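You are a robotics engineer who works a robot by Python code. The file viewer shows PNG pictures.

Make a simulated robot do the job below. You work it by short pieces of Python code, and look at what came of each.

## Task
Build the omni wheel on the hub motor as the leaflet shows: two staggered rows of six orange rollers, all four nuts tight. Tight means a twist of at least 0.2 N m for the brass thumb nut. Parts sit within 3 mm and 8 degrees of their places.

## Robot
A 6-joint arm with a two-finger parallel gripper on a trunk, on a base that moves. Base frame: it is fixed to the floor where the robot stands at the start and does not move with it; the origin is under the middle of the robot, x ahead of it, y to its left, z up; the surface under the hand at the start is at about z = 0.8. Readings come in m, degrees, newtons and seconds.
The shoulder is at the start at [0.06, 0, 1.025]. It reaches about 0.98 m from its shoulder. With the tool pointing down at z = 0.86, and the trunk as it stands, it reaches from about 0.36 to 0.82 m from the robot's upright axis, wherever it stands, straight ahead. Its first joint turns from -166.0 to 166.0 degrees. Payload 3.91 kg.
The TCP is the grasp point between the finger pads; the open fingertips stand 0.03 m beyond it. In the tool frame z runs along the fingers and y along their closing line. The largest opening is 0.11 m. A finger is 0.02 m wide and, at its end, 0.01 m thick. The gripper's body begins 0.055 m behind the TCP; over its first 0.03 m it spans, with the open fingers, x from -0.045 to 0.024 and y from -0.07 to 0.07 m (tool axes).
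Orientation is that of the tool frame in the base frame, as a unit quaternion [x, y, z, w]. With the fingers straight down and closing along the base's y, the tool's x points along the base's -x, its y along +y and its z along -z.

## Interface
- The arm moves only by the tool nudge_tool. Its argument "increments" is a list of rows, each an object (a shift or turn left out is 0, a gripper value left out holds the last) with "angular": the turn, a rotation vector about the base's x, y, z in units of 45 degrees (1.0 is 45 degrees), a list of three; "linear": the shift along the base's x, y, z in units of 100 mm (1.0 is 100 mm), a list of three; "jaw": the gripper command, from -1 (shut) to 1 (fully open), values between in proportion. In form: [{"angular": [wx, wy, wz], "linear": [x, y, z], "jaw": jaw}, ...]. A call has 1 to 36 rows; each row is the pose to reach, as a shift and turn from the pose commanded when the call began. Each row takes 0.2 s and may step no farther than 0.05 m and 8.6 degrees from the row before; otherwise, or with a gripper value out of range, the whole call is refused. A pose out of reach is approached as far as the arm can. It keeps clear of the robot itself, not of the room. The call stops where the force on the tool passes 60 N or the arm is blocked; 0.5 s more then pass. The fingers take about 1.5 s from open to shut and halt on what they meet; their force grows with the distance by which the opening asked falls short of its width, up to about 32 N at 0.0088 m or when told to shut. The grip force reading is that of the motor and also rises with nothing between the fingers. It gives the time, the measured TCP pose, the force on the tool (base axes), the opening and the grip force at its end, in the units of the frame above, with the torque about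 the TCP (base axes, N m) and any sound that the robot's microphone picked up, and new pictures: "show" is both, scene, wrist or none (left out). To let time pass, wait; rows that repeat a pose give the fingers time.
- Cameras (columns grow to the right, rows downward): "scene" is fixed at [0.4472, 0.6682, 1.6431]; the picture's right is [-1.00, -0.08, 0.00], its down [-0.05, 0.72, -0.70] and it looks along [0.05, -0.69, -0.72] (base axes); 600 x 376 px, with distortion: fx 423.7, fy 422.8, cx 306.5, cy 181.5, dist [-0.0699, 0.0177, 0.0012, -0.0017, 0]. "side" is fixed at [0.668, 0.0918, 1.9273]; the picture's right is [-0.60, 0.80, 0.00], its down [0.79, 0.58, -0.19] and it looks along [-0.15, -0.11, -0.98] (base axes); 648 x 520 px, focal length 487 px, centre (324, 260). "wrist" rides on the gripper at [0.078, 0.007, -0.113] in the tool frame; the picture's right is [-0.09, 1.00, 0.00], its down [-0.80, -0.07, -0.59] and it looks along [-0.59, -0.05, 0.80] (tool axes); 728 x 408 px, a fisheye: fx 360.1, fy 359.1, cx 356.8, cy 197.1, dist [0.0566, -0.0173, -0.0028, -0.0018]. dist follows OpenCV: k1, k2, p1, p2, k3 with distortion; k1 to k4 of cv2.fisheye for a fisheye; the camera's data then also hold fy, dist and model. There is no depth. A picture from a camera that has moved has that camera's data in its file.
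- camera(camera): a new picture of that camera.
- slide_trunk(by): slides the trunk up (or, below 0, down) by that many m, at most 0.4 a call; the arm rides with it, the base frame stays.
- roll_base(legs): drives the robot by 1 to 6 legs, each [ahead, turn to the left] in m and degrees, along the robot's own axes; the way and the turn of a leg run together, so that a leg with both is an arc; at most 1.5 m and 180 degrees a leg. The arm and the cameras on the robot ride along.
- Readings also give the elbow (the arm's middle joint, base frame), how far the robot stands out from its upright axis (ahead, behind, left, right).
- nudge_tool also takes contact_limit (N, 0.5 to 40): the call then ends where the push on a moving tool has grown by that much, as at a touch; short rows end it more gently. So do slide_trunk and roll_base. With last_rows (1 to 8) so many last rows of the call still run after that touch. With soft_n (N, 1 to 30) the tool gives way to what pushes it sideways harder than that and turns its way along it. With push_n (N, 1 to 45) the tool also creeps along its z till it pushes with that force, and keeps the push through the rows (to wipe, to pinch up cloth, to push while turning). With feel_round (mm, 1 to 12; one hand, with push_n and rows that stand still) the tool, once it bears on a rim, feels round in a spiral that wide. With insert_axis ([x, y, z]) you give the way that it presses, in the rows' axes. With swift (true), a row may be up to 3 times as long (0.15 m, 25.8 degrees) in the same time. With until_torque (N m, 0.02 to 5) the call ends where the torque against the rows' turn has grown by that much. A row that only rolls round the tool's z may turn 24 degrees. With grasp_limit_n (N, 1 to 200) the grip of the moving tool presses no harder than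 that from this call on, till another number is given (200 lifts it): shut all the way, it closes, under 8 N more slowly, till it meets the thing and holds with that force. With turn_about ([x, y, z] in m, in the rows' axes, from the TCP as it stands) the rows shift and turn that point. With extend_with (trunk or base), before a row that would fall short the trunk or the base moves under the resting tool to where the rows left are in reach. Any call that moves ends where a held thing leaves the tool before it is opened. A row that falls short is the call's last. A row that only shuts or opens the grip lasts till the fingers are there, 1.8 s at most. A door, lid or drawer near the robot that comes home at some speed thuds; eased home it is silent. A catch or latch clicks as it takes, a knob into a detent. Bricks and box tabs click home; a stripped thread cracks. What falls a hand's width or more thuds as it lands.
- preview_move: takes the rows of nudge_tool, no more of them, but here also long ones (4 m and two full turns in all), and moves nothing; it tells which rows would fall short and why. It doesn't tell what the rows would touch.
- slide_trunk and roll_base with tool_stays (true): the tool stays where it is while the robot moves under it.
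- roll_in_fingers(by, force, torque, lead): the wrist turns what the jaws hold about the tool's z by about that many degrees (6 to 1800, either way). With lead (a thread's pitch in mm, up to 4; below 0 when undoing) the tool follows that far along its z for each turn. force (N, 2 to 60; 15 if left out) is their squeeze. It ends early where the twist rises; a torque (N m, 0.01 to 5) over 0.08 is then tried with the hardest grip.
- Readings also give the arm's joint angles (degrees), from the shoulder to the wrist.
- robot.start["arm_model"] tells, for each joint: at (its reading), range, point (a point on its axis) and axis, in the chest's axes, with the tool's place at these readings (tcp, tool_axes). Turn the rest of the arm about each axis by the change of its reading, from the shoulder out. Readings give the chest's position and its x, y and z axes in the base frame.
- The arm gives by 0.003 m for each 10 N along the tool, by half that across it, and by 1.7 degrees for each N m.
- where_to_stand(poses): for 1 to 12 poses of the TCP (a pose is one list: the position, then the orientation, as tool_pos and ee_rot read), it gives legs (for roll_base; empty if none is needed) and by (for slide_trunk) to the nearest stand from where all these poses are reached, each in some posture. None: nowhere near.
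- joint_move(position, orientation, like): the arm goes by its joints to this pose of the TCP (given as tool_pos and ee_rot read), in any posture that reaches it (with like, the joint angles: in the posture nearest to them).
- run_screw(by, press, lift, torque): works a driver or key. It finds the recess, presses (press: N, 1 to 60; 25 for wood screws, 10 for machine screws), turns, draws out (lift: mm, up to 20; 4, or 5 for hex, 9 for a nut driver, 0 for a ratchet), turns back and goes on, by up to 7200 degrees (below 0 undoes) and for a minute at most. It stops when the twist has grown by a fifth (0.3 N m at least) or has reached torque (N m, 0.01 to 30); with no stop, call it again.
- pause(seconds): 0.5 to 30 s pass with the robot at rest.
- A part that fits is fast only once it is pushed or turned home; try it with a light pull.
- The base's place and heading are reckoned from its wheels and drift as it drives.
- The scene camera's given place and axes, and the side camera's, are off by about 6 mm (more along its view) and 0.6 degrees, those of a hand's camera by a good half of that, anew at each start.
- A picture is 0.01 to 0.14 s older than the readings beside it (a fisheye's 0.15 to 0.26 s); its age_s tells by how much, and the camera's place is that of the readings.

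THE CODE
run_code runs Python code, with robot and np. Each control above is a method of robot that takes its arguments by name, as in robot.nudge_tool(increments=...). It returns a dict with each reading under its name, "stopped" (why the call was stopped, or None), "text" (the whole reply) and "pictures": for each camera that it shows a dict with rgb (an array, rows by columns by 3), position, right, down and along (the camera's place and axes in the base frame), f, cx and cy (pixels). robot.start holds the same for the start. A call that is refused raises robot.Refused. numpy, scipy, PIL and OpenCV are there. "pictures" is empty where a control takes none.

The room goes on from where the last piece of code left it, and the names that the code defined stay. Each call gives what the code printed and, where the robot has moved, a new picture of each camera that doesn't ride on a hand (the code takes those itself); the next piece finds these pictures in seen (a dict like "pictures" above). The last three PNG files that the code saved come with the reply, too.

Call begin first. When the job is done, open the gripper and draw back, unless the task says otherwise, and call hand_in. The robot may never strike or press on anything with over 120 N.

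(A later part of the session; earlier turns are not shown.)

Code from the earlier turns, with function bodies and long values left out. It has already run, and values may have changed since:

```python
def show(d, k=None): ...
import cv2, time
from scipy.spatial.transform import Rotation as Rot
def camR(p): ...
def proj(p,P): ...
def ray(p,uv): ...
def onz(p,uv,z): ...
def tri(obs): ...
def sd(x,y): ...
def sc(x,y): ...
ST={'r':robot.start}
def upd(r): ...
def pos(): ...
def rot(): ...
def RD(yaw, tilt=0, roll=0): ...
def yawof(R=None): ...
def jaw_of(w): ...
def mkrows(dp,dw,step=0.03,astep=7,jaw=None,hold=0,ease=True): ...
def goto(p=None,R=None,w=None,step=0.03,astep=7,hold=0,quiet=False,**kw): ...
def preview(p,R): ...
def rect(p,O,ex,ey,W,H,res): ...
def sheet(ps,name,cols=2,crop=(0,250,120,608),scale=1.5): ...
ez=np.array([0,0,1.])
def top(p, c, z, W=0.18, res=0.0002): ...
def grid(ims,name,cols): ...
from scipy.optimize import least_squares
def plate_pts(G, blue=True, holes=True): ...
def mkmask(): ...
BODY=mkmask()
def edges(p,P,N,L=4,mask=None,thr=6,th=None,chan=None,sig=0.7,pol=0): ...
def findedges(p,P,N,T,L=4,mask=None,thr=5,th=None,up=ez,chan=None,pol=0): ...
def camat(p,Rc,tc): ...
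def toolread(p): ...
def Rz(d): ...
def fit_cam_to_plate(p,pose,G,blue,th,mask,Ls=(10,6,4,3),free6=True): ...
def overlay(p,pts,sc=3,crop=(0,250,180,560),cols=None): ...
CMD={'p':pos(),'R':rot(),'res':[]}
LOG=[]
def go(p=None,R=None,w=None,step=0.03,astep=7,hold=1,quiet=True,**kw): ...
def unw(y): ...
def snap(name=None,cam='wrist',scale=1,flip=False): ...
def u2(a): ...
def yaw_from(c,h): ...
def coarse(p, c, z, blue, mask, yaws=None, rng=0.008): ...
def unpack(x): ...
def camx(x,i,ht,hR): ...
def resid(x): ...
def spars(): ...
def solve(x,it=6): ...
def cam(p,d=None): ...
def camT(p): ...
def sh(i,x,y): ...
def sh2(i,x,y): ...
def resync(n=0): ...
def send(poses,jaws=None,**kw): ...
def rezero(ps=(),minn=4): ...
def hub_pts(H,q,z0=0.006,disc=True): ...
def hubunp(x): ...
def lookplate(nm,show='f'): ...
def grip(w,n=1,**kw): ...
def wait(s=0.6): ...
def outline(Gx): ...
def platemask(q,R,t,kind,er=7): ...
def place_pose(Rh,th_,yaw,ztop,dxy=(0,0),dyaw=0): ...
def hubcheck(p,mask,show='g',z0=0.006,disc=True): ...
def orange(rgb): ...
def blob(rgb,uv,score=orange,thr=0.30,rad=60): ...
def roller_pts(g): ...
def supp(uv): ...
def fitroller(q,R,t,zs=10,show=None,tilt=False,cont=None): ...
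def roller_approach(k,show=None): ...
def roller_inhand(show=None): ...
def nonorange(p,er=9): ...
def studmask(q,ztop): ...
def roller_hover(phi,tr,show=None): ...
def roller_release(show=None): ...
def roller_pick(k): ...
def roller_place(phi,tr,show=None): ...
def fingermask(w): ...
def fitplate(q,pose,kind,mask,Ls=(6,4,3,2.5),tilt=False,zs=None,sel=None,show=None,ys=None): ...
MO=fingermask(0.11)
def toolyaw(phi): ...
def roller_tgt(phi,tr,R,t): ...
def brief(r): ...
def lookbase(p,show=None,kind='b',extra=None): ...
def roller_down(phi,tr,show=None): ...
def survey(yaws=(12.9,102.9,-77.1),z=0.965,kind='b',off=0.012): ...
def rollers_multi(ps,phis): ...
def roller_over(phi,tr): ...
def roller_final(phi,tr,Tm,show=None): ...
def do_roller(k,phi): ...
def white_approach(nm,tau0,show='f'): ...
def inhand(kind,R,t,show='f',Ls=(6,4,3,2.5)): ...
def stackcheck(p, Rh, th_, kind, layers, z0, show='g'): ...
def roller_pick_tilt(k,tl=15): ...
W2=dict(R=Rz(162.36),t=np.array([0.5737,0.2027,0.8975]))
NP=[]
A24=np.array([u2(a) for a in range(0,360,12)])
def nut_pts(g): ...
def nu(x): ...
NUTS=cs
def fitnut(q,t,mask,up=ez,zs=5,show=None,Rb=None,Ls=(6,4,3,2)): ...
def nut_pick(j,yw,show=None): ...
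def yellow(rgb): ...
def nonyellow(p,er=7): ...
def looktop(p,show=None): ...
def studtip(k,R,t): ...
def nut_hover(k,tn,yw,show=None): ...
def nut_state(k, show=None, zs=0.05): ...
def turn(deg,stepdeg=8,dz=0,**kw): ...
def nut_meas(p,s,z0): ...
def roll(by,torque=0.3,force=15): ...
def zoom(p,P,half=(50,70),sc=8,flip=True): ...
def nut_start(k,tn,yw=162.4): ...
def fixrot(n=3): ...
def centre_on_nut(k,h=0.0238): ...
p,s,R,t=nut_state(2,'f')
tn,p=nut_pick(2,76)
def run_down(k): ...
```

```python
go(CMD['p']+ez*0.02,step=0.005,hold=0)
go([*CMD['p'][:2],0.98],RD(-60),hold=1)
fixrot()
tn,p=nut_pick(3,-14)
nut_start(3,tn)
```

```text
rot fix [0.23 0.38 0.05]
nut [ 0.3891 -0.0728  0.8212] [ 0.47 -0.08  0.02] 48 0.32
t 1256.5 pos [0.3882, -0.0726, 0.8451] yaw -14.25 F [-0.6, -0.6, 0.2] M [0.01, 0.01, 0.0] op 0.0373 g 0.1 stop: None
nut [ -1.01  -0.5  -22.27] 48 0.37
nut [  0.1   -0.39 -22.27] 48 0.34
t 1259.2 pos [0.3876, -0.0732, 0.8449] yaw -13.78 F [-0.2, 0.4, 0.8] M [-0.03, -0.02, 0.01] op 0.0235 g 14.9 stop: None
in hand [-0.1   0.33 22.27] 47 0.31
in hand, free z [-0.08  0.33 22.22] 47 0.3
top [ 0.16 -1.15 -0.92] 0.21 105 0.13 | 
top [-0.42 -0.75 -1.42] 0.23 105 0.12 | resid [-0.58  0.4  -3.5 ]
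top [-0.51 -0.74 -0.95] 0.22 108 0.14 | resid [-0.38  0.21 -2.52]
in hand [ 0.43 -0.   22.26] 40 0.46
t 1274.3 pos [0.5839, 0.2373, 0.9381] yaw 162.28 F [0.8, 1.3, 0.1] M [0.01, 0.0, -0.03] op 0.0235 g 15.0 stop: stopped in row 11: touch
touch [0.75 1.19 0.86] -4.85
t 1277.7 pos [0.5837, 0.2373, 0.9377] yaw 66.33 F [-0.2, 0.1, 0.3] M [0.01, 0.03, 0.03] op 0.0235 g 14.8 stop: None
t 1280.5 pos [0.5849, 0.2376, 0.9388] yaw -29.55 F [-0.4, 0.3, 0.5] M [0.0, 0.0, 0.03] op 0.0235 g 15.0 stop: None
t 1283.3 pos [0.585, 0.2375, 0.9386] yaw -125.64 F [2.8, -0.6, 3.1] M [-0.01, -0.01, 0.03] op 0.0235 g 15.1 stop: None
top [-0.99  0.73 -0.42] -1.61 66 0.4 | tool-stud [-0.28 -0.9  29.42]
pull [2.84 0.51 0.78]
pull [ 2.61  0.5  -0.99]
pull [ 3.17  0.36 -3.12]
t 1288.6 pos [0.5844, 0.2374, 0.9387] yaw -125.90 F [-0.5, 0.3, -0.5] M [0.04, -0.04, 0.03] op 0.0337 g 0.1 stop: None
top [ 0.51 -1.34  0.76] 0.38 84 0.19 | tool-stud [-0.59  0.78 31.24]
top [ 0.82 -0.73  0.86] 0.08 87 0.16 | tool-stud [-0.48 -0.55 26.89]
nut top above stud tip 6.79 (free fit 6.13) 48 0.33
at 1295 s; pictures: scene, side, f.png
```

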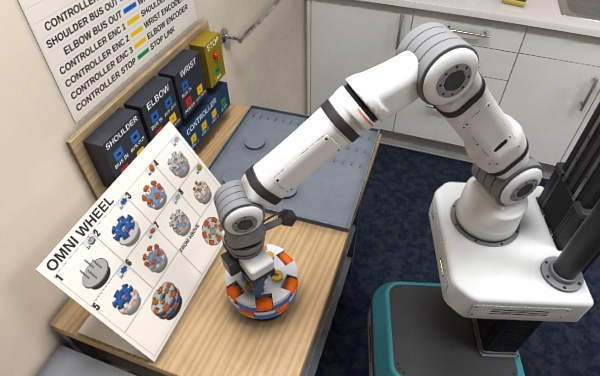

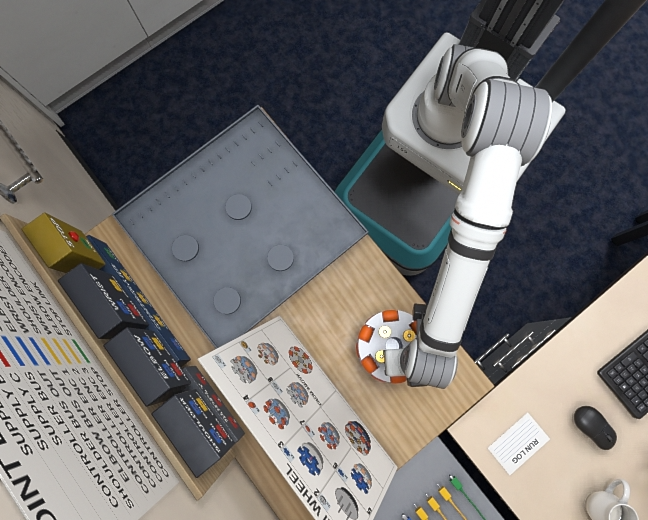

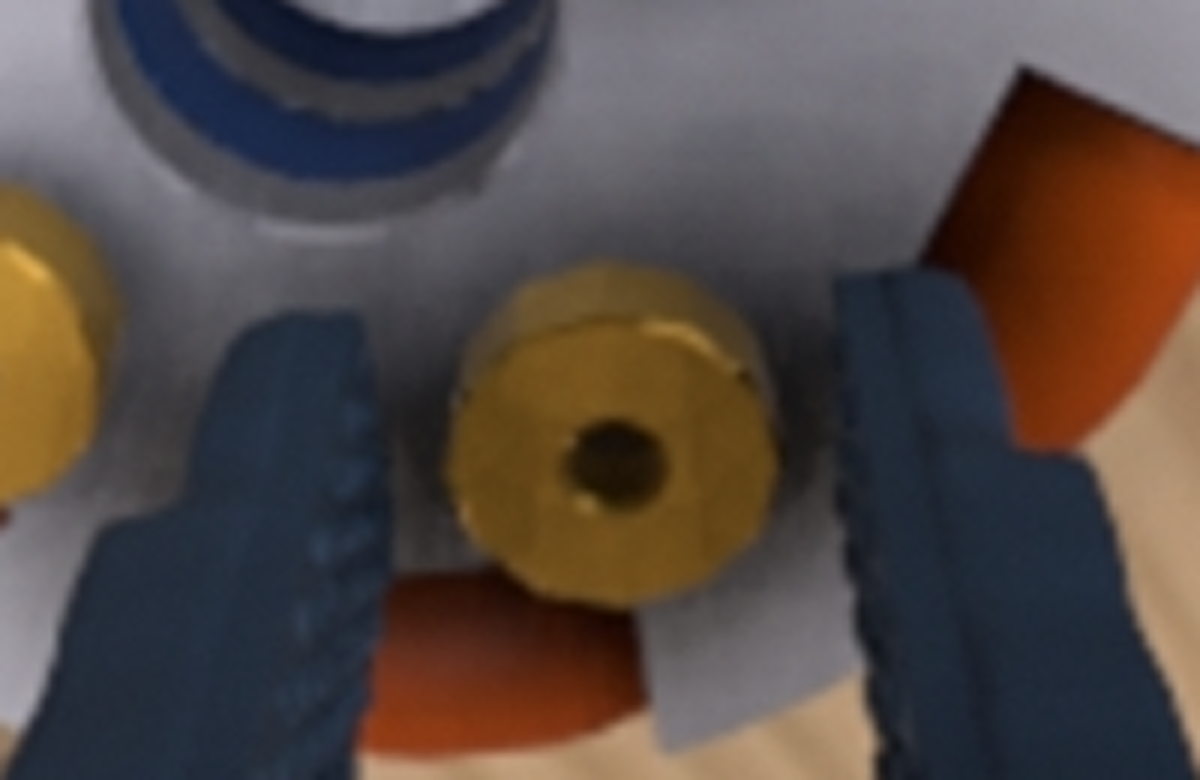

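```python
run_down(3)
```

```text
top [ 0.81 -0.73  0.87] 0.09 87 0.14 | tool-stud [-0.48 -0.55 26.89]
top [-0.06 -0.35  1.11] 0.09 87 0.16 | tool-stud [ 0.88 -0.38 26.76]
['fingers rolled: 900.0', 'strokes: 7']
t 1354.5 pos [0.5844, 0.2373, 0.9325] yaw 39.62 F [-0.2, 0.2, 0.1] M [0.03, -0.01, 0.01] op 0.0381 g 0.1 stop: None
top [-0.22 -1.   -0.55] 0.43 88 0.19 | tool-stud [ 0.36  0.58 23.45]
top [-0.58 -1.57 -0.2 ] 0.42 89 0.15 | tool-stud [ 0.35  0.58 23.45]
nut top above stud tip 4.59 (free fit 3.38) 48 0.35
['fingers rolled: 300.0', 'strokes: 4', 'stopped: it turns too hard, or the strokes slip, at about 0.24 N m']
t 1385.4 pos [0.585, 0.2375, 0.9337] yaw -120.67 F [-0.1, 0.2, 0.1] M [-0.02, 0.02, -0.03] op 0.0382 g 0.1 stop: it turns too hard, or the strokes slip, at about 0.24 N m
total 1200.0
top [-1.4  -2.52  0.42] -0.02 79 0.18 | tool-stud [ 0.56  1.03 23.68]
nut top above stud tip -0.25 (free fit -1.06) 40 0.37
at 1385 s; pictures: scene, side, f.png
```

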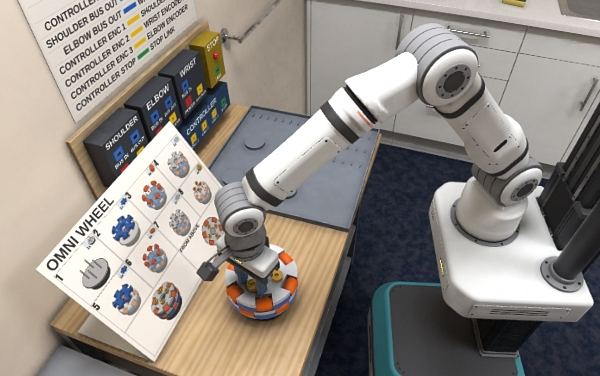

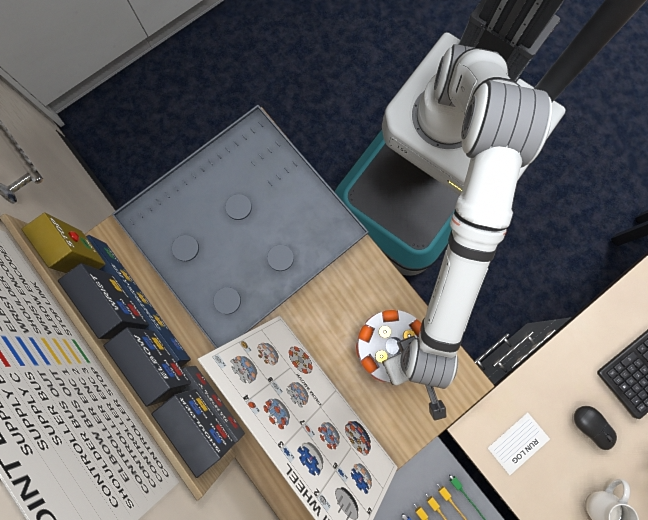

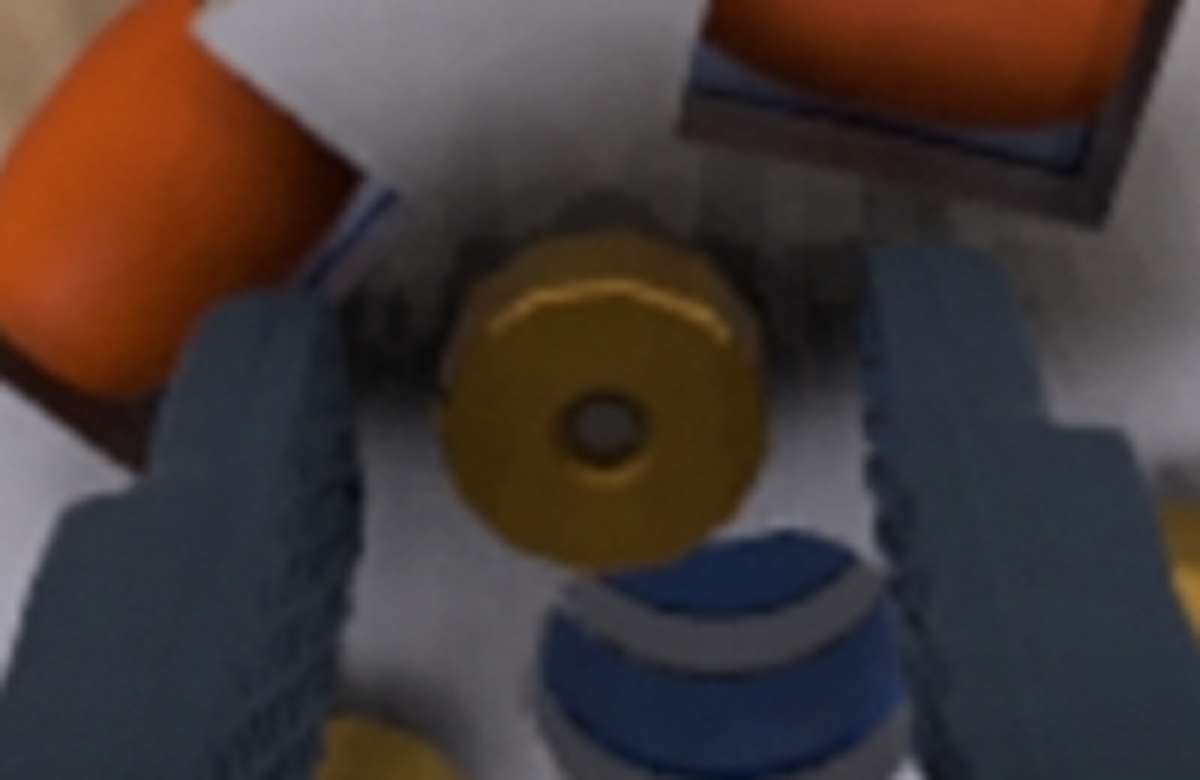

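```python
def mz(n=4):
    v=[]
    for i in range(n):
        r=upd(robot.pause(seconds=0.5));v.append(r['moment'][2])
    return float(np.mean(v))
def centre_by_nut(k,h=0.022):
    # centre the tool on the nut itself (top about 1.5 mm over the stud tip)
    for it in range(3):
        p=snap();R,t=looktop(p);s=studtip(k,R,t)
        c,n,e=fitnut(cam(p),s+ez*0.0015,fingermask(p['op']),Ls=(4,3,2));d=np.r_[c[:2],s[2]+h]-CMD['p'];print('to nut',(d*1e3).round(2),n,e)
        if it==2 or (np.abs(d[:2]).max()<0.0004 and abs(d[2])<0.0008): break
        go(CMD['p']+d,step=0.004,hold=3)
def final_torque(k,target=0.32,maxdeg=70):
    centre_by_nut(k)
    m0=mz(6)
    r=grip(0.0,n=4,grasp_limit_n=200);print('zero',round(m0,3),'gripped',round(mz(3)-m0,3))
    log=[];a=0
    while a<maxdeg:
        st=2.0
        r=send([(CMD['p'].copy(),Rz(-st*i/2)*CMD['R']) for i in(1,2,2)]);a+=st
        m=(r['moment'][2]+2*mz(2))/3-m0;log.append((a,round(m,2),round(r['opening']*1e3,1)))
        if r['stopped']: print(r['text']);break
        if m>=target:
            m=mz(6)-m0;log.append(('hold',round(m,3)))
            if m>=target-0.02: break
    print(log);brief(ST['r'])
    return log
go(R=RD(20),astep=8,hold=2)
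fixrot()
go(R=RD(40),hold=2)
lg=final_torque(3)
p,s,R,t=nut_state(3,'f')
```

```text
rot fix [-0.36  0.16  0.09]
top [-0.61 -1.34  0.35] 0.05 89 0.16 | to nut [ 1.09  1.23 -1.75] 48 0.3
top [-0.9  -1.53 -0.34] -0.12 90 0.17 | to nut [-0.22 -0.23 -0.69] 48 0.42
t 1398.0 pos [0.5861, 0.2383, 0.932] yaw 40.13 F [-0.8, 1.2, 0.4] M [0.01, 0.0, 0.01] op 0.0233 g 31.9 stop: None
zero -0.0 gripped -0.05
[(2.0, 0.08, 23.3), (4.0, 0.09, 23.4), (6.0, 0.12, 23.4), (8.0, 0.14, 23.4), (10.0, 0.12, 23.4), (12.0, 0.13, 23.4), (14.0, 0.12, 23.4), (16.0, 0.12, 23.4), (18.0, 0.13, 23.4), (20.0, 0.13, 23.4), (22.0, 0.15, 23.4), (24.0, 0.15, 23.4), (26.0, 0.12, 23.5), (28.0, 0.15, 23.4), (30.0, 0.13, 23.4), (32.0, 0.15, 23.5), (34.0, 0.19, 23.5), (36.0, 0.16, 23.5), (38.0, 0.17, 23.5), (40.0, 0.15, 23.5), (42.0, 0.18, 23.5), (44.0, 0.15, 23.5), (46.0, 0.16, 23.5), (48.0, 0.17, 23.5), (50.0, 0.17, 23.5), (52.0, 0.13, 23.5), (54.0, 0.14, 23.5), (56.0, 0.13, 23.4), (58.0, 0.15, 23.4), (60.0, 0.13, 23.7), (62.0, 0.13, 23.6), (64.0, 0.11, 23.6), (66.0, 0.12, 23.6), (68.0, 0.1, 23.6), (70.0, 0.1, 23.6)]
t 1459.8 pos [0.5855, 0.2378, 0.9314] yaw -29.79 F [-0.5, -3.3, 0.6] M [-0.01, 0.02, 0.07] op 0.0233 g 32.1 stop: None
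top [-0.43 -0.53 -0.32] -0.7 102 0.22 | tool-stud [ 0.27  0.41 22.67]
at 1460 s; pictures: scene, side, f.png
```

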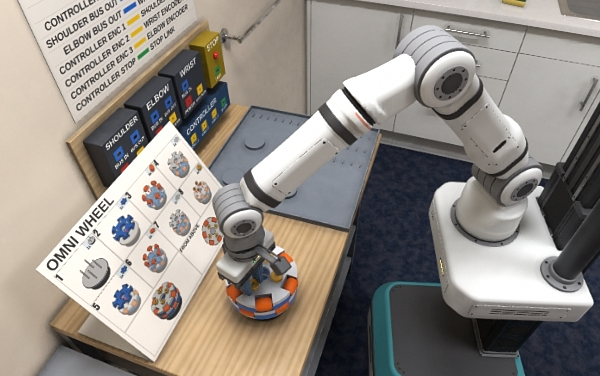

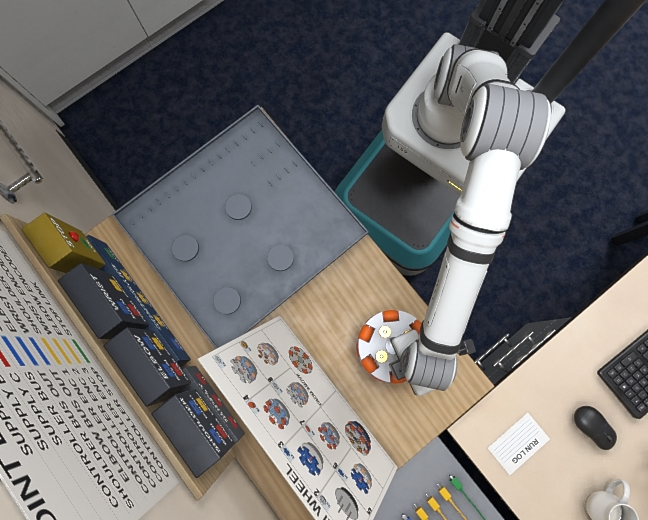

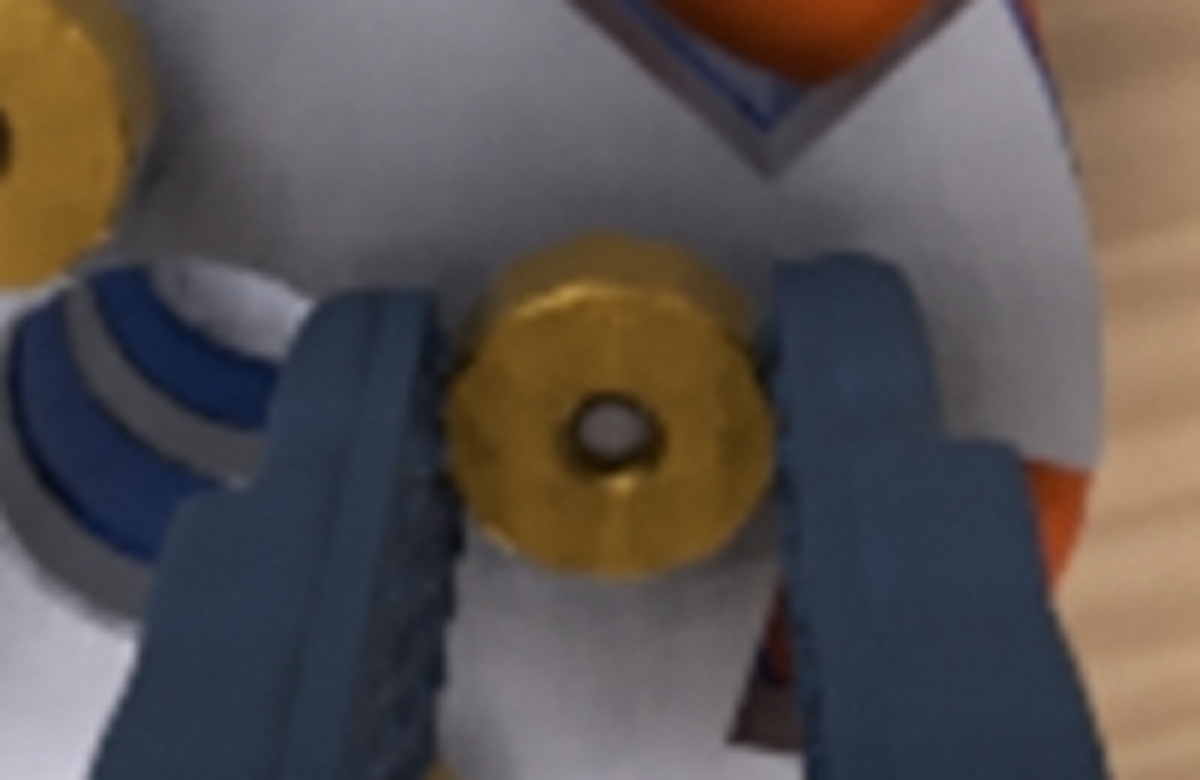

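```python
known=set(robot.start['text'].split('\n'))
keys={}
for _,_,r in LOG:
    for l in r['text'].split('\n'): keys.setdefault(l.split(':')[0][:18] if ':' in l else l,l)
print([v for k,v in keys.items() if not k.startswith('stopped in row')])
A180=np.array([u2(a) for a in range(0,360,3)]);an=np.radians(np.arange(0,360,3))
def nut_phase(p,k,z=0.0015):
    R,t=looktop(p);s=studtip(k,R,t);q=cam(p);c,n,e=fitnut(q,s+ez*z,BODY,Ls=(4,3,2))
    ch=p['rgb'].astype(np.float32);ch=ch[...,0]-0.3*ch[...,2]
    m,n_,ok=findedges(q,c+A180*0.012,A180,np.cross(ez,A180),2,BODY,thr=3,chan=ch,pol=-1)
    w=onz(q,m,c[2])-c;rr=np.hypot(w[:,0],w[:,1])*1e3;aa=np.arctan2(w[:,1],w[:,0])
    far=(A180@(c-q['position']))>-0.02;ok&=far
    out={}
    for N in(10,12,14,16,18):
        X=np.c_[np.ones(ok.sum()),np.cos(aa[ok]),np.sin(aa[ok]),np.cos(2*aa[ok]),np.sin(2*aa[ok]),np.cos(N*aa[ok]),np.sin(N*aa[ok])]
        b=np.linalg.lstsq(X,rr[ok],rcond=None)[0];out[N]=(round(float(np.hypot(b[5],b[6])),3),round(float(np.degrees(np.arctan2(b[6],b[5]))/N%(360/N)),1))
    return out,top(q,c,c[2],0.036,0.0001)
ims=[]
for i in range(5):
    p=snap();o,im=nut_phase(p,3);ims.append(im);print('yaw %.1f'%yawof(CMD['R']),o,ST['r']['moment'],ST['r']['opening'])
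    if i<4: r=send([(CMD['p'].copy(),Rz(-5*j/2)*CMD['R']) for j in(1,2,2)],until_torque=0.3);print(r['stopped'])
grid([np.clip(i*1.6,0,255).astype(np.uint8) for i in ims],'t',5)
```

```text
['time: 55.0', 'tool_pos: [0.571, -0.1351, 0.9593]', 'ee_rot: [0.966, -0.259, 0.0, -0.001]', 'ft_force: [0.0, -0.1, -0.8]', 'moment: [-0.01, 0.0, -0.01]', 'opening: 0.1101', 'grasp_force: 0.0', 'joint angles: [14.9, 26.8, 0.0, 101.5, 0.1, 51.6, -164.9]', 'elbow: [0.2675, -0.0564, 1.3679]', "joints allow a turn about the tool's z of: [330.0, 0.0]", 'trunk travel left (down, up): [-0.45, 0.16]', 'robot x, y, heading: [0.0002, 0.0004, -0.0]', 'stands out: [0.661, 0.26, 0.263, 0.263]', 'chest position: [0.0, -0.0001, 1.0261]', 'chest axes: [[1.0, 0.0001, -0.0004], [-0.0001, 1.0, 0.0001], [0.0004, -0.0001, 1.0]]', 'mean force: [-0.25, -0.65, 0.07]']
top [-0.43 -0.52 -0.29] -0.7 103 0.22 | yaw -30.0 {10: (0.063, 1.2), 12: (0.116, 7.8), 14: (0.056, 19.7), 16: (0.033, 16.9), 18: (0.076, 3.2)} [-0.01, 0.02, 0.07] 0.0233
None
top [-0.44 -0.61  0.07] -0.96 99 0.15 | yaw -35.0 {10: (0.115, 35.9), 12: (0.125, 6.6), 14: (0.102, 2.5), 16: (0.086, 14.0), 18: (0.087, 0.3)} [-0.03, -0.04, 0.08] 0.0234
None
top [-1.07 -0.51 -0.28] -2.41 97 0.18 | yaw -40.0 {10: (0.133, 5.4), 12: (0.067, 28.1), 14: (0.1, 4.9), 16: (0.102, 10.9), 18: (0.044, 18.9)} [0.02, 0.02, 0.07] 0.0235
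None
top [-1.12 -0.39 -0.43] -2.06 90 0.16 | yaw -45.0 {10: (0.139, 1.5), 12: (0.077, 29.3), 14: (0.115, 0.8), 16: (0.039, 7.3), 18: (0.048, 1.8)} [-0.08, 0.01, 0.23] 0.023
None
top [-1.68 -0.02 -0.17] -2.93 78 0.11 | Traceback (most recent call last):
  File "code86", line 21, in <module>
    p=snap();o,im=nut_phase(p,3);ims.append(im);print('yaw %.1f'%yawof(CMD['R']),o,ST['r']['moment'],ST['r']['opening'])
                  ~~~~~~~~~^^^^^
  File "code86", line 9, in nut_phase
    R,t=looktop(p);s=studtip(k,R,t);q=cam(p);c,n,e=fitnut(q,s+ez*z,BODY,Ls=(4,3,2))
        ~~~~~~~^^^
  File "code69", line 15, in looktop
    assert n>25 and e<0.6 and abs(dy)<2.5 and np.linalg.norm(t-W2['t'])<0.005
           ^^^^^^^^^^^^^^^^^^^^^^^^^^^^^^^^^^^^^^^^^^^^^^^^^^^^^^^^^^^^^^^^^^
AssertionError
at 1463 s; pictures: scene, side
```

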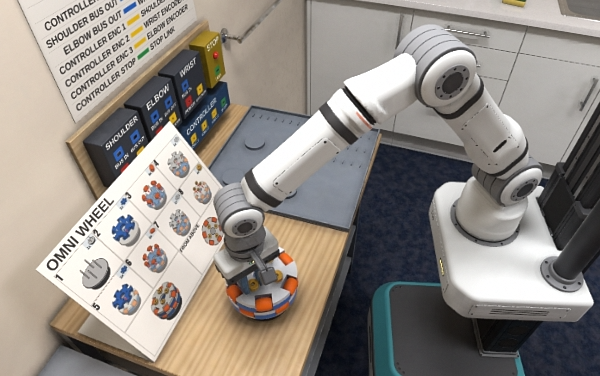

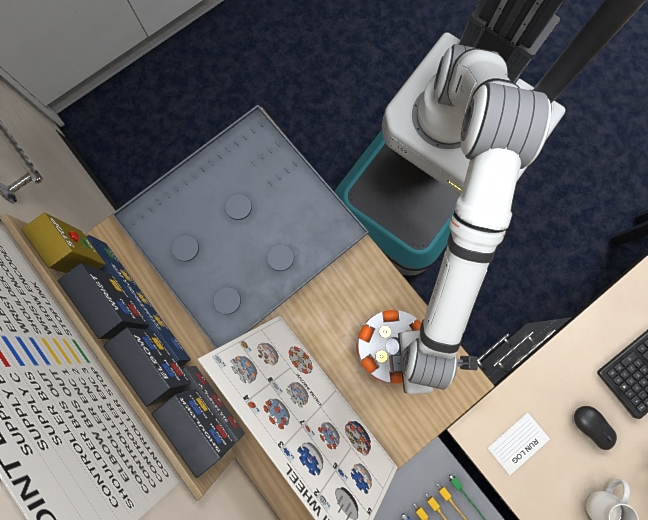

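```python
brief(ST['r']);print('cmd yaw',yawof(CMD['R']),'cam yaw',yawof(toolread(p)[0]),[ (l[2]['moment'],l[2]['ft_force'],round(yawof(Rot.from_quat(l[2]['ee_rot'])),2)) for l in LOG[-4:]])
def looktop(p,show=None,ys=0.2):
    q=cam(p);mk=fingermask(p['op'])
    m=np.ones_like(mk)
    for k in range(4):
        s=W2['t']+W2['R'].apply(u2(90*k)*0.036);pts=np.r_[A24*0.0135+s,A24*0.0135+s+ez*0.014]
        cv2.fillConvexPoly(m,cv2.convexHull(proj(q,pts).round().astype(np.int32)),0)
    R,t,n,e=fitplate(q,(W2['R'],W2['t'].copy()),'w',mk&m,Ls=(9,7,5,4,3,2.5),zs=0.3,ys=ys,show=show,sel=lambda P,K:K<3)
    dy=(R*W2['R'].inv()).as_euler('zyx',degrees=True)[0]
    print('top',((t-W2['t'])*1e3).round(2),round(dy,2),n,e,end=' | ')
    assert n>25 and e<0.6
    return R,t
looktop(p,'g1')
grip(0.036,n=3)
p=snap();looktop(p,'g')
```

```text
t 1462.7 pos [0.5852, 0.2375, 0.9314] yaw -49.18 F [1.1, -3.0, 1.2] M [-0.08, 0.07, 0.3] op 0.0231 g 31.6 stop: None
cmd yaw -49.999999999999986 cam yaw -49.0682185777259 [([-0.03, -0.04, 0.08], [-0.1, -3.5, -0.2], np.float64(-34.8)), ([0.02, 0.02, 0.07], [-3.3, -1.8, -0.4], np.float64(-39.62)), ([-0.08, 0.01, 0.23], [-3.4, -3.2, 0.1], np.float64(-44.16)), ([-0.08, 0.07, 0.3], [1.1, -3.0, 1.2], np.float64(-49.18))]
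top [-1.7  -0.05 -0.2 ] -2.97 78 0.1 | t 1463.9 pos [0.5851, 0.2386, 0.9319] yaw -49.90 F [-0.2, -0.1, 0.3] M [0.0, 0.02, 0.01] op 0.0362 g 0.0 stop: None
top [-0.49 -1.61  0.32] -0.64 73 0.11 |
at 1464 s; pictures: scene, side, g1.png, g.png
```

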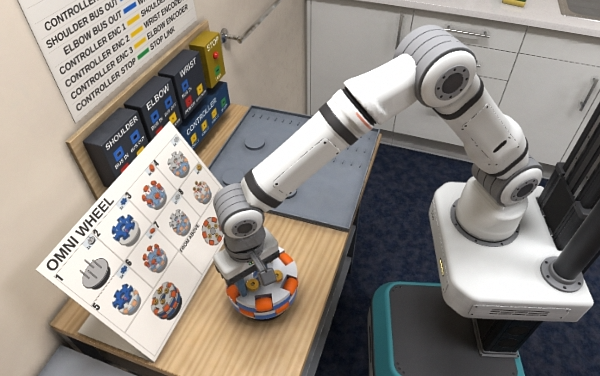

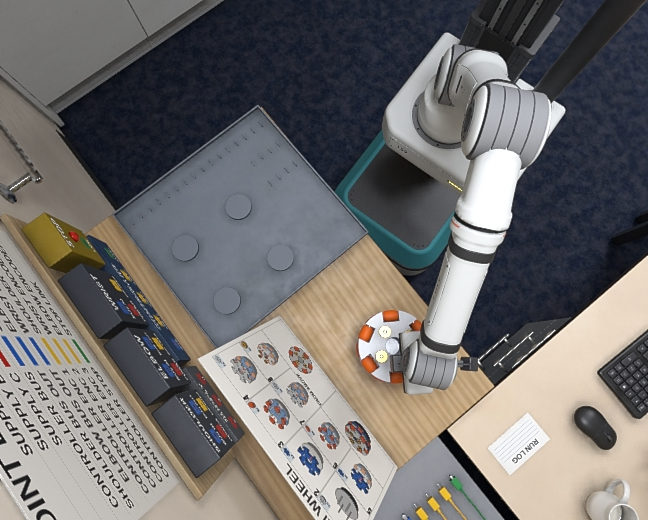

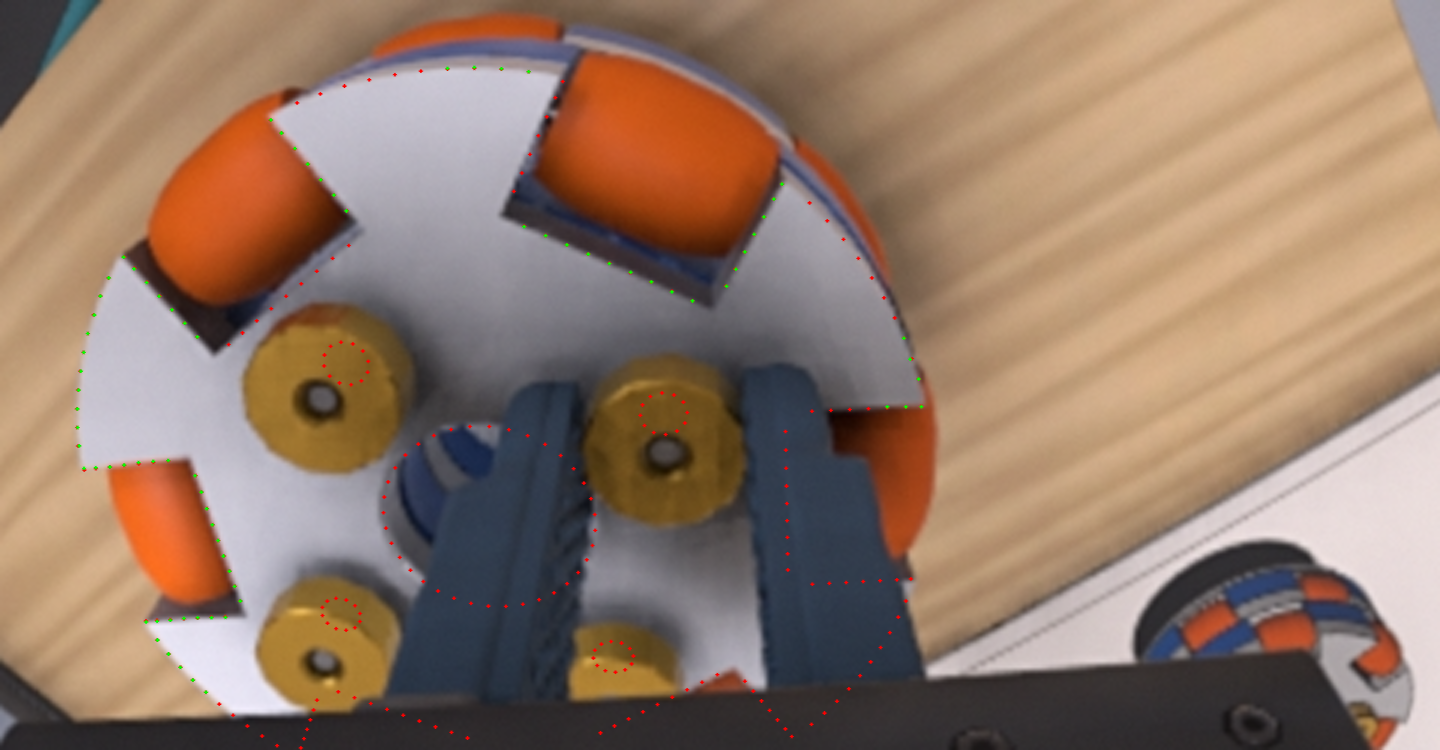

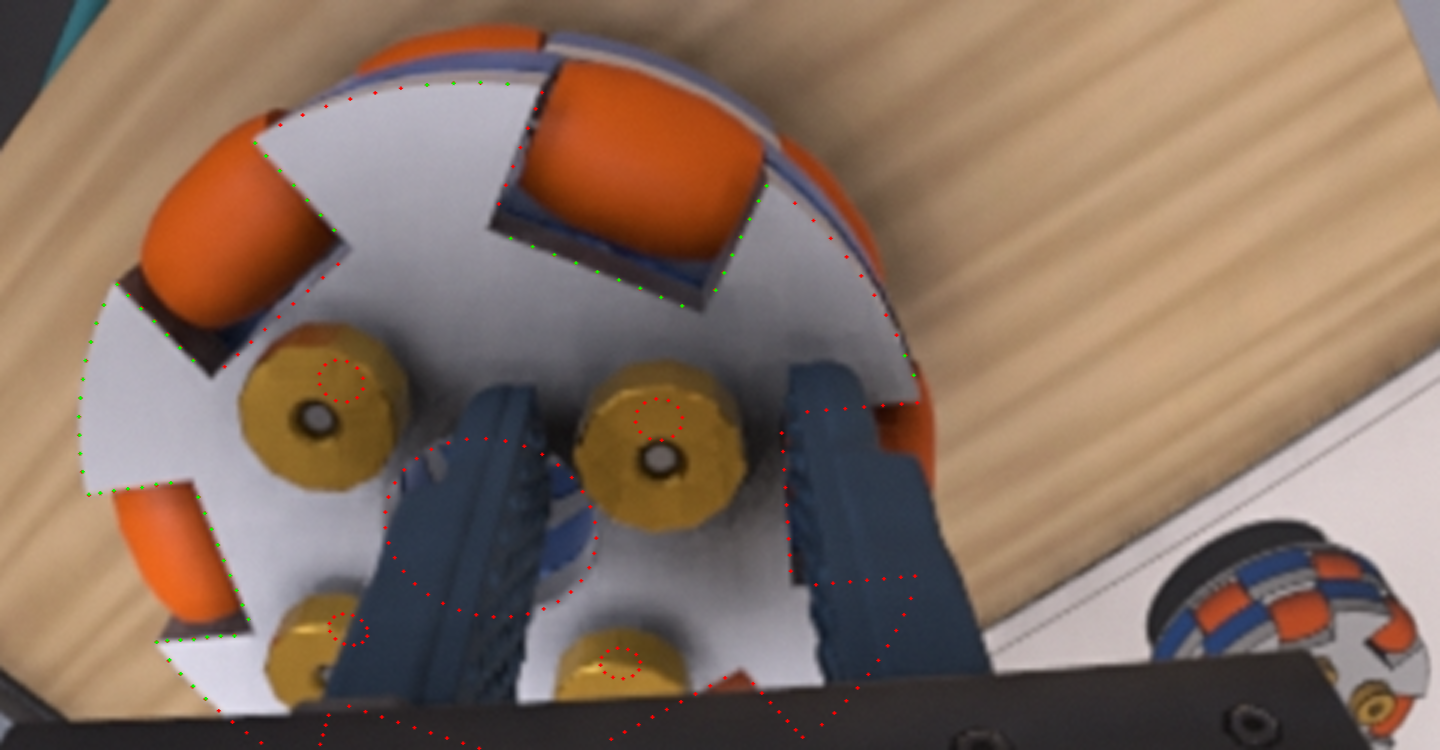

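```python
def phase(q,c,rgb,mask,Ns=(12,),sel=None):
    ch=rgb.astype(np.float32);ch=ch[...,0]-0.6*ch[...,2]
    m,n_,ok=findedges(q,c+A180*0.012,A180,np.cross(ez,A180),2,mask,thr=3,chan=ch,pol=-1)
    w=onz(q,m,c[2])-c;rr=np.hypot(w[:,0],w[:,1])*1e3;aa=np.arctan2(w[:,1],w[:,0])
    if sel is not None: ok&=sel
    out={}
    for N in Ns:
        X=np.c_[np.ones(ok.sum()),np.cos(aa[ok]),np.sin(aa[ok]),np.cos(2*aa[ok]),np.sin(2*aa[ok]),np.cos(3*aa[ok]),np.sin(3*aa[ok]),np.cos(N*aa[ok]),np.sin(N*aa[ok])]
        b=least_squares(lambda b:X@b-rr[ok],np.r_[12,np.zeros(8)],loss='soft_l1',f_scale=0.1).x;out[N]=(round(float(np.hypot(b[7],b[8])),3),round(float(np.degrees(np.arctan2(b[8],b[7]))/N%(360/N)),1))
    return out
for i,j in[(1,3),(0,1),(2,2),(1,2),(0,2)]:
    q=cam(NP[i]);c,n,e=fitnut(q,NUTS[j],MO);print(i,j,phase(q,c,NP[i]['rgb'],MO,Ns=(10,12,14,16,18,20)))
def allphases(show=None):
    p=snap();R,t=looktop(p);q=cam(p);dy=(R*W2['R'].inv()).as_euler('zyx',degrees=True)[0];o=[];ims=[]
    for k in range(4):
        c,n,e=fitnut(q,studtip(k,R,t)+ez*0.0015,fingermask(p['op']));a,ph=phase(q,c,p['rgb'],fingermask(p['op']),Ns=(NF,))[NF];o.append((a,round((ph-dy)%(360/NF),1)))
        ims.append(top(q,c,c[2],0.032,0.0001))
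    print(o)
    if show: grid(ims,show,4)
    return o
NF=12
go(CMD['p']+ez*0.02,step=0.005,hold=0)
def viewpose(yw=72.6):
    go([*CMD['p'][:2],0.965],hold=0);R=RD(yw);go(W2['t']*[1,1,0]+[0,0,0.965]+R.apply([-0.005,0,0]),R,w=0.09,hold=4)
viewpose();allphases('t');viewpose(27.6);allphases();viewpose(117.6);allphases()
```

```text
1 3 {10: (0.016, 14.0), 12: (0.106, 1.3), 14: (0.006, 3.7), 16: (0.011, 16.1), 18: (0.008, 4.6), 20: (0.014, 13.9)}
0 1 {10: (0.036, 16.0), 12: (0.118, 27.9), 14: (0.022, 2.8), 16: (0.01, 8.9), 18: (0.021, 8.1), 20: (0.011, 7.1)}
2 2 {10: (0.019, 13.7), 12: (0.109, 10.3), 14: (0.014, 22.7), 16: (0.003, 5.3), 18: (0.016, 14.8), 20: (0.016, 12.8)}
1 2 {10: (0.03, 3.1), 12: (0.089, 10.7), 14: (0.01, 18.9), 16: (0.021, 14.1), 18: (0.008, 6.2), 20: (0.011, 14.0)}
0 2 {10: (0.025, 27.4), 12: (0.114, 11.4), 14: (0.014, 8.2), 16: (0.021, 14.5), 18: (0.027, 0.4), 20: (0.012, 11.7)}
top [-1.28 -1.05  0.5 ] -0.41 111 0.14 | [(0.089, np.float64(16.7)), (0.138, np.float64(26.4)), (0.146, np.float64(7.9)), (0.089, np.float64(0.8))]
top [-0.93 -1.42  0.2 ] -0.48 118 0.11 | [(0.114, np.float64(17.3)), (0.106, np.float64(25.3)), (0.085, np.float64(5.7)), (0.142, np.float64(29.5))]
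top [-1.06 -0.76  0.61] -0.2 110 0.1 | [(0.074, np.float64(16.8)), (0.115, np.float64(26.1)), (0.117, np.float64(7.0)), (0.107, np.float64(29.2))]
at 1477 s; pictures: scene, side, t.png
```

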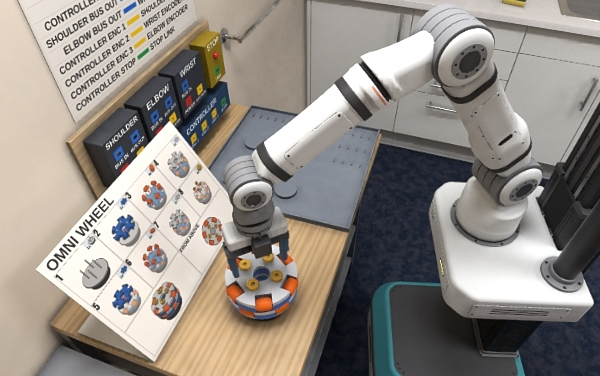

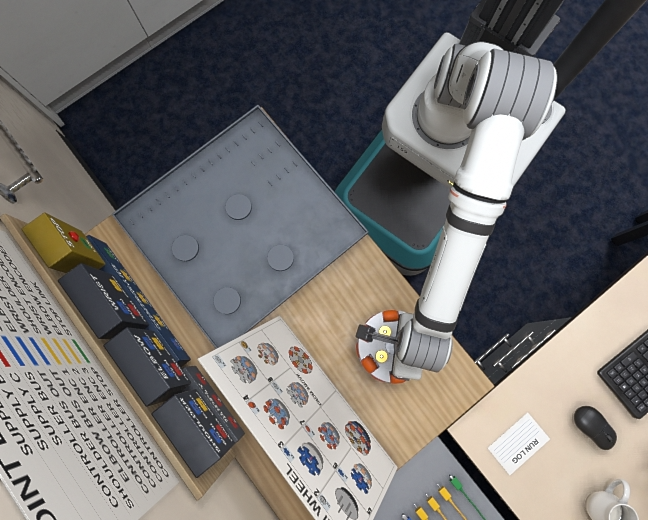

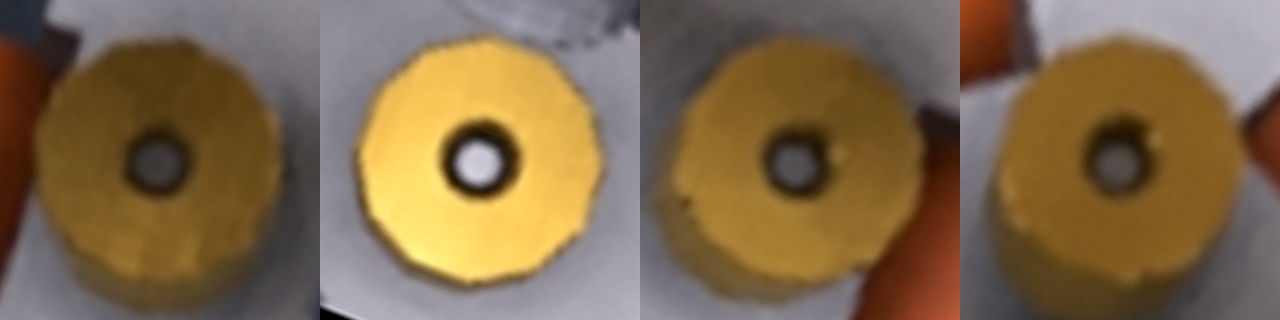

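```python
PH={0:17,1:26,2:7,3:29.8}
def flat_yaw(k,near=60,lead=2):
    y=PH[k]+15-90+lead;return y+30*round((near-y)/30)
def to_nut(k,yw):
    s=studtip(k,W2['R'],W2['t'])
    go([*CMD['p'][:2],0.96],hold=0);go([s[0],s[1],0.96],RD(yw+4),w=0.036,hold=1);go(R=RD(yw),hold=3)
    centre_by_nut(k,0.04)
    r=go(CMD['p']-ez*0.018,step=0.004,hold=2,contact_limit=4);assert not r['stopped']
    centre_by_nut(k)
def twist(deg,step,lim=0.4,n=4):
    m=int(round(deg/step));r=send([(CMD['p'].copy(),Rz(-step*j)*CMD['R']) for j in range(1,m+1)],until_torque=lim)
    v=[r['moment'][2]];op=r['opening'];extra=[l for l in r['text'].split('\n') if l.split(':')[0][:18] not in keys]
    for i in range(n): v.append(upd(robot.pause(seconds=0.5))['moment'][2])
    print('yaw %.1f'%yawof(),'Mz',v,'op',op,'F',ST['r']['ft_force'],r['stopped'],extra);return v,r
def leave():
    grip(0.036,n=3);go(CMD['p']+ez*0.02,step=0.005,hold=0)
go(R=RD(72),hold=1);fixrot()
to_nut(3,flat_yaw(3));print()
grip(0.0,n=4,grasp_limit_n=200)
twist(6,2);twist(6,2)
leave();viewpose();o=allphases()
```

```text
rot fix [ 0.03  0.28 -0.1 ]
top [-1.1  -1.05  0.31] -0.14 94 0.14 | to nut [ -0.73  -0.05 -10.09] 48 0.37
top [-1.04 -1.1   0.35] -0.15 93 0.13 | to nut [ 0.23 -0.12  0.03] 48 0.34
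top [-0.59 -1.23  0.33] -0.21 91 0.14 | to nut [ 0.82 -0.04  0.02] 48 0.35
top [-0.97 -1.38  0.34] -0.2 89 0.13 | to nut [-0.37 -0.25  0.01] 48 0.39

t 1488.8 pos [0.5869, 0.2381, 0.9308] yaw 46.77 F [0.5, -0.4, 0.5] M [0.03, -0.04, 0.04] op 0.0229 g 31.9 stop: None
yaw 40.9 Mz [0.13, 0.08, 0.1, 0.08, 0.07] op 0.0233 F [-0.2, 0.3, 0.0] None []
yaw 34.8 Mz [0.33, 0.14, 0.11, 0.09, 0.09] op 0.0233 F [1.9, -0.2, 0.5] None []
t 1496.3 pos [0.5857, 0.238, 0.9321] yaw 34.80 F [-0.3, -0.3, 0.0] M [0.02, 0.0, -0.03] op 0.036 g 0.0 stop: None
top [-1.97 -0.88 -0.2 ] -0.47 109 0.19 | [(0.133, np.float64(16.6)), (0.132, np.float64(26.3)), (0.108, np.float64(5.8)), (0.091, np.float64(25.2))]
at 1501 s; pictures: scene, side
```

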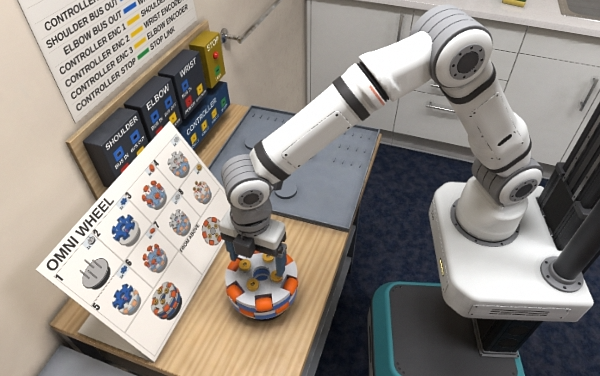

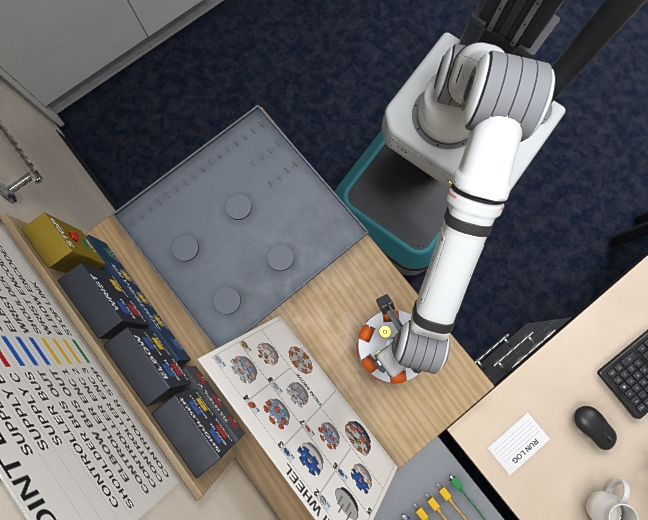

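```python
sel=[l[2] for l in LOG if 1398<=l[2]['time']<=1463]
print([(round(yawof(Rot.from_quat(r['ee_rot'])),1),r['moment'][2],round(r['opening']*1e3,1)) for r in sel])
print([round(r['time'],1) for r in sel[:6]])
```

```text
[(np.float64(40.1), 0.01, 23.3), (np.float64(38.3), 0.1, 23.3), (np.float64(36.3), 0.11, 23.4), (np.float64(34.6), 0.11, 23.4), (np.float64(32.7), 0.2, 23.4), (np.float64(30.7), 0.2, 23.4), (np.float64(28.7), 0.19, 23.4), (np.float64(26.7), 0.15, 23.4), (np.float64(24.7), 0.18, 23.4), (np.float64(22.4), 0.27, 23.4), (np.float64(20.6), 0.21, 23.4), (np.float64(18.5), 0.27, 23.4), (np.float64(16.9), 0.22, 23.4), (np.float64(14.6), 0.19, 23.5), (np.float64(12.9), 0.18, 23.4), (np.float64(10.4), 0.2, 23.4), (np.float64(8.5), 0.22, 23.5), (np.float64(6.7), 0.25, 23.5), (np.float64(4.7), 0.24, 23.5), (np.float64(2.4), 0.28, 23.5), (np.float64(0.6), 0.23, 23.5), (np.float64(-1.5), 0.3, 23.5), (np.float64(-3.2), 0.2, 23.5), (np.float64(-5.6), 0.31, 23.5), (np.float64(-7.2), 0.2, 23.5), (np.float64(-9.4), 0.27, 23.5), (np.float64(-11.8), 0.12, 23.5), (np.float64(-13.4), 0.25, 23.5), (np.float64(-15.3), 0.22, 23.4), (np.float64(-17.5), 0.25, 23.4), (np.float64(-19.3), 0.18, 23.7), (np.float64(-21.4), 0.21, 23.6), (np.float64(-23.5), 0.16, 23.6), (np.float64(-25.4), 0.13, 23.6), (np.float64(-27.5), 0.15, 23.6), (np.float64(-29.5), 0.14, 23.6), (np.float64(-34.8), 0.08, 23.4), (np.float64(-39.6), 0.07, 23.5), (np.float64(-44.2), 0.23, 23.0), (np.float64(-49.2), 0.3, 23.1)]
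[1398.0, 1400.3, 1402.0, 1403.7, 1405.4, 1407.1]
at 1501 s; pictures: none, as the robot has not moved
```

```python
PH={0:16.8,1:26.2,2:6.5,3:25.2}
def phase_here(k):
    p=snap();R,t=looktop(p);q=cam(p);dy=(R*W2['R'].inv()).as_euler('zyx',degrees=True)[0];mk=fingermask(p['op'])
    c,n,e=fitnut(q,studtip(k,R,t)+ez*0.0015,mk);a,ph=phase(q,c,p['rgb'],mk)[12];return a,(ph-dy)%30
def stroke(k,deg=12,lim=0.36):
    grip(0.0,n=4,grasp_limit_n=200) if False else send([(CMD['p'].copy(),CMD['R'])]*4,[0.0]*4,grasp_limit_n=200)
    pk=[]
    for i in range(int(deg/4)):
        r=send([(CMD['p'].copy(),Rz(-2*j)*CMD['R']) for j in(1,2)],until_torque=lim);pk.append(r['moment'][2])
        extra=[l for l in r['text'].split('\n') if l.split(':')[0][:18] not in keys]
        if extra: print(extra)
        if r['stopped']: break
    send([(CMD['p'].copy(),CMD['R'])]*3,[0.046]*3)
    a,ph=phase_here(k);d=(PH[k]-ph+10)%30-10;PH[k]=ph
    print('twist',pk,'amp',a,'turned %.1f'%d,'phase %.1f'%ph);return pk,d,r
def tighten(k,maxn=10,near=60):
    to_nut(k,flat_yaw(k,near,lead=0));print()
    send([(CMD['p'].copy(),CMD['R'])]*3,[0.046]*3)
    a,ph=phase_here(k);print('start phase',a,round(ph,1),PH[k]);PH[k]=ph
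    for i in range(maxn):
        pk,d,r=stroke(k)
        if (max(pk)>=0.29 or r['stopped']) and d<5.5: break
        go(R=RD(flat_yaw(k,near,lead=0)+3),hold=0);go(R=RD(flat_yaw(k,near,lead=0)),hold=2)
    leave()
tighten(1,near=70)
```

```text
top [-0.75 -1.26  0.71] -0.39 99 0.16 | to nut [-0.15 -0.4  -9.69] 48 0.52
top [-1.53 -0.74  0.5 ] -0.36 94 0.14 | to nut [-0.91  0.76 -0.2 ] 48 0.26
top [-1.47 -0.96  0.52] -0.38 93 0.15 | to nut [ 0.04 -0.24  0.01] 48 0.37
top [-2.08 -1.38  0.36] -0.39 86 0.22 | to nut [-0.49 -0.57 -0.15] 48 0.32
top [-1.68 -1.82  0.5 ] -0.37 83 0.19 | to nut [ 0.36 -0.43  0.14] 47 0.3
top [-1.59 -1.25 -0.2 ] -0.38 82 0.22 | to nut [ 0.07  0.58 -0.7 ] 48 0.4

top [-0.93 -1.34  0.44] -0.34 71 0.16 | start phase 0.139 25.0 26.2
top [-0.7  -1.3  -0.45] -0.09 74 0.2 | twist [0.13, 0.28, 0.2] amp 0.171 turned 9.6 phase 15.4
top [-1.78 -1.46  0.36] -0.39 75 0.11 | twist [0.29, 0.25, 0.3] amp 0.158 turned 8.4 phase 7.0
top [-1.79 -1.7   0.63] -0.12 73 0.19 | twist [0.19, 0.24, 0.27] amp 0.161 turned 7.7 phase 29.3
top [-1.15 -1.23 -0.01] -0.38 75 0.17 | twist [0.27, 0.28, 0.28] amp 0.207 turned 5.2 phase 24.1
top [-1.68 -1.5  -0.37] -0.51 80 0.13 | twist [0.24, 0.24, 0.29] amp 0.128 turned 1.9 phase 22.2
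t 1543.6 pos [0.5629, 0.1701, 0.9314] yaw 57.23 F [-0.1, -0.2, -0.1] M [0.03, -0.03, -0.01] op 0.0363 g 0.1 stop: None
at 1545 s; pictures: scene, side
```

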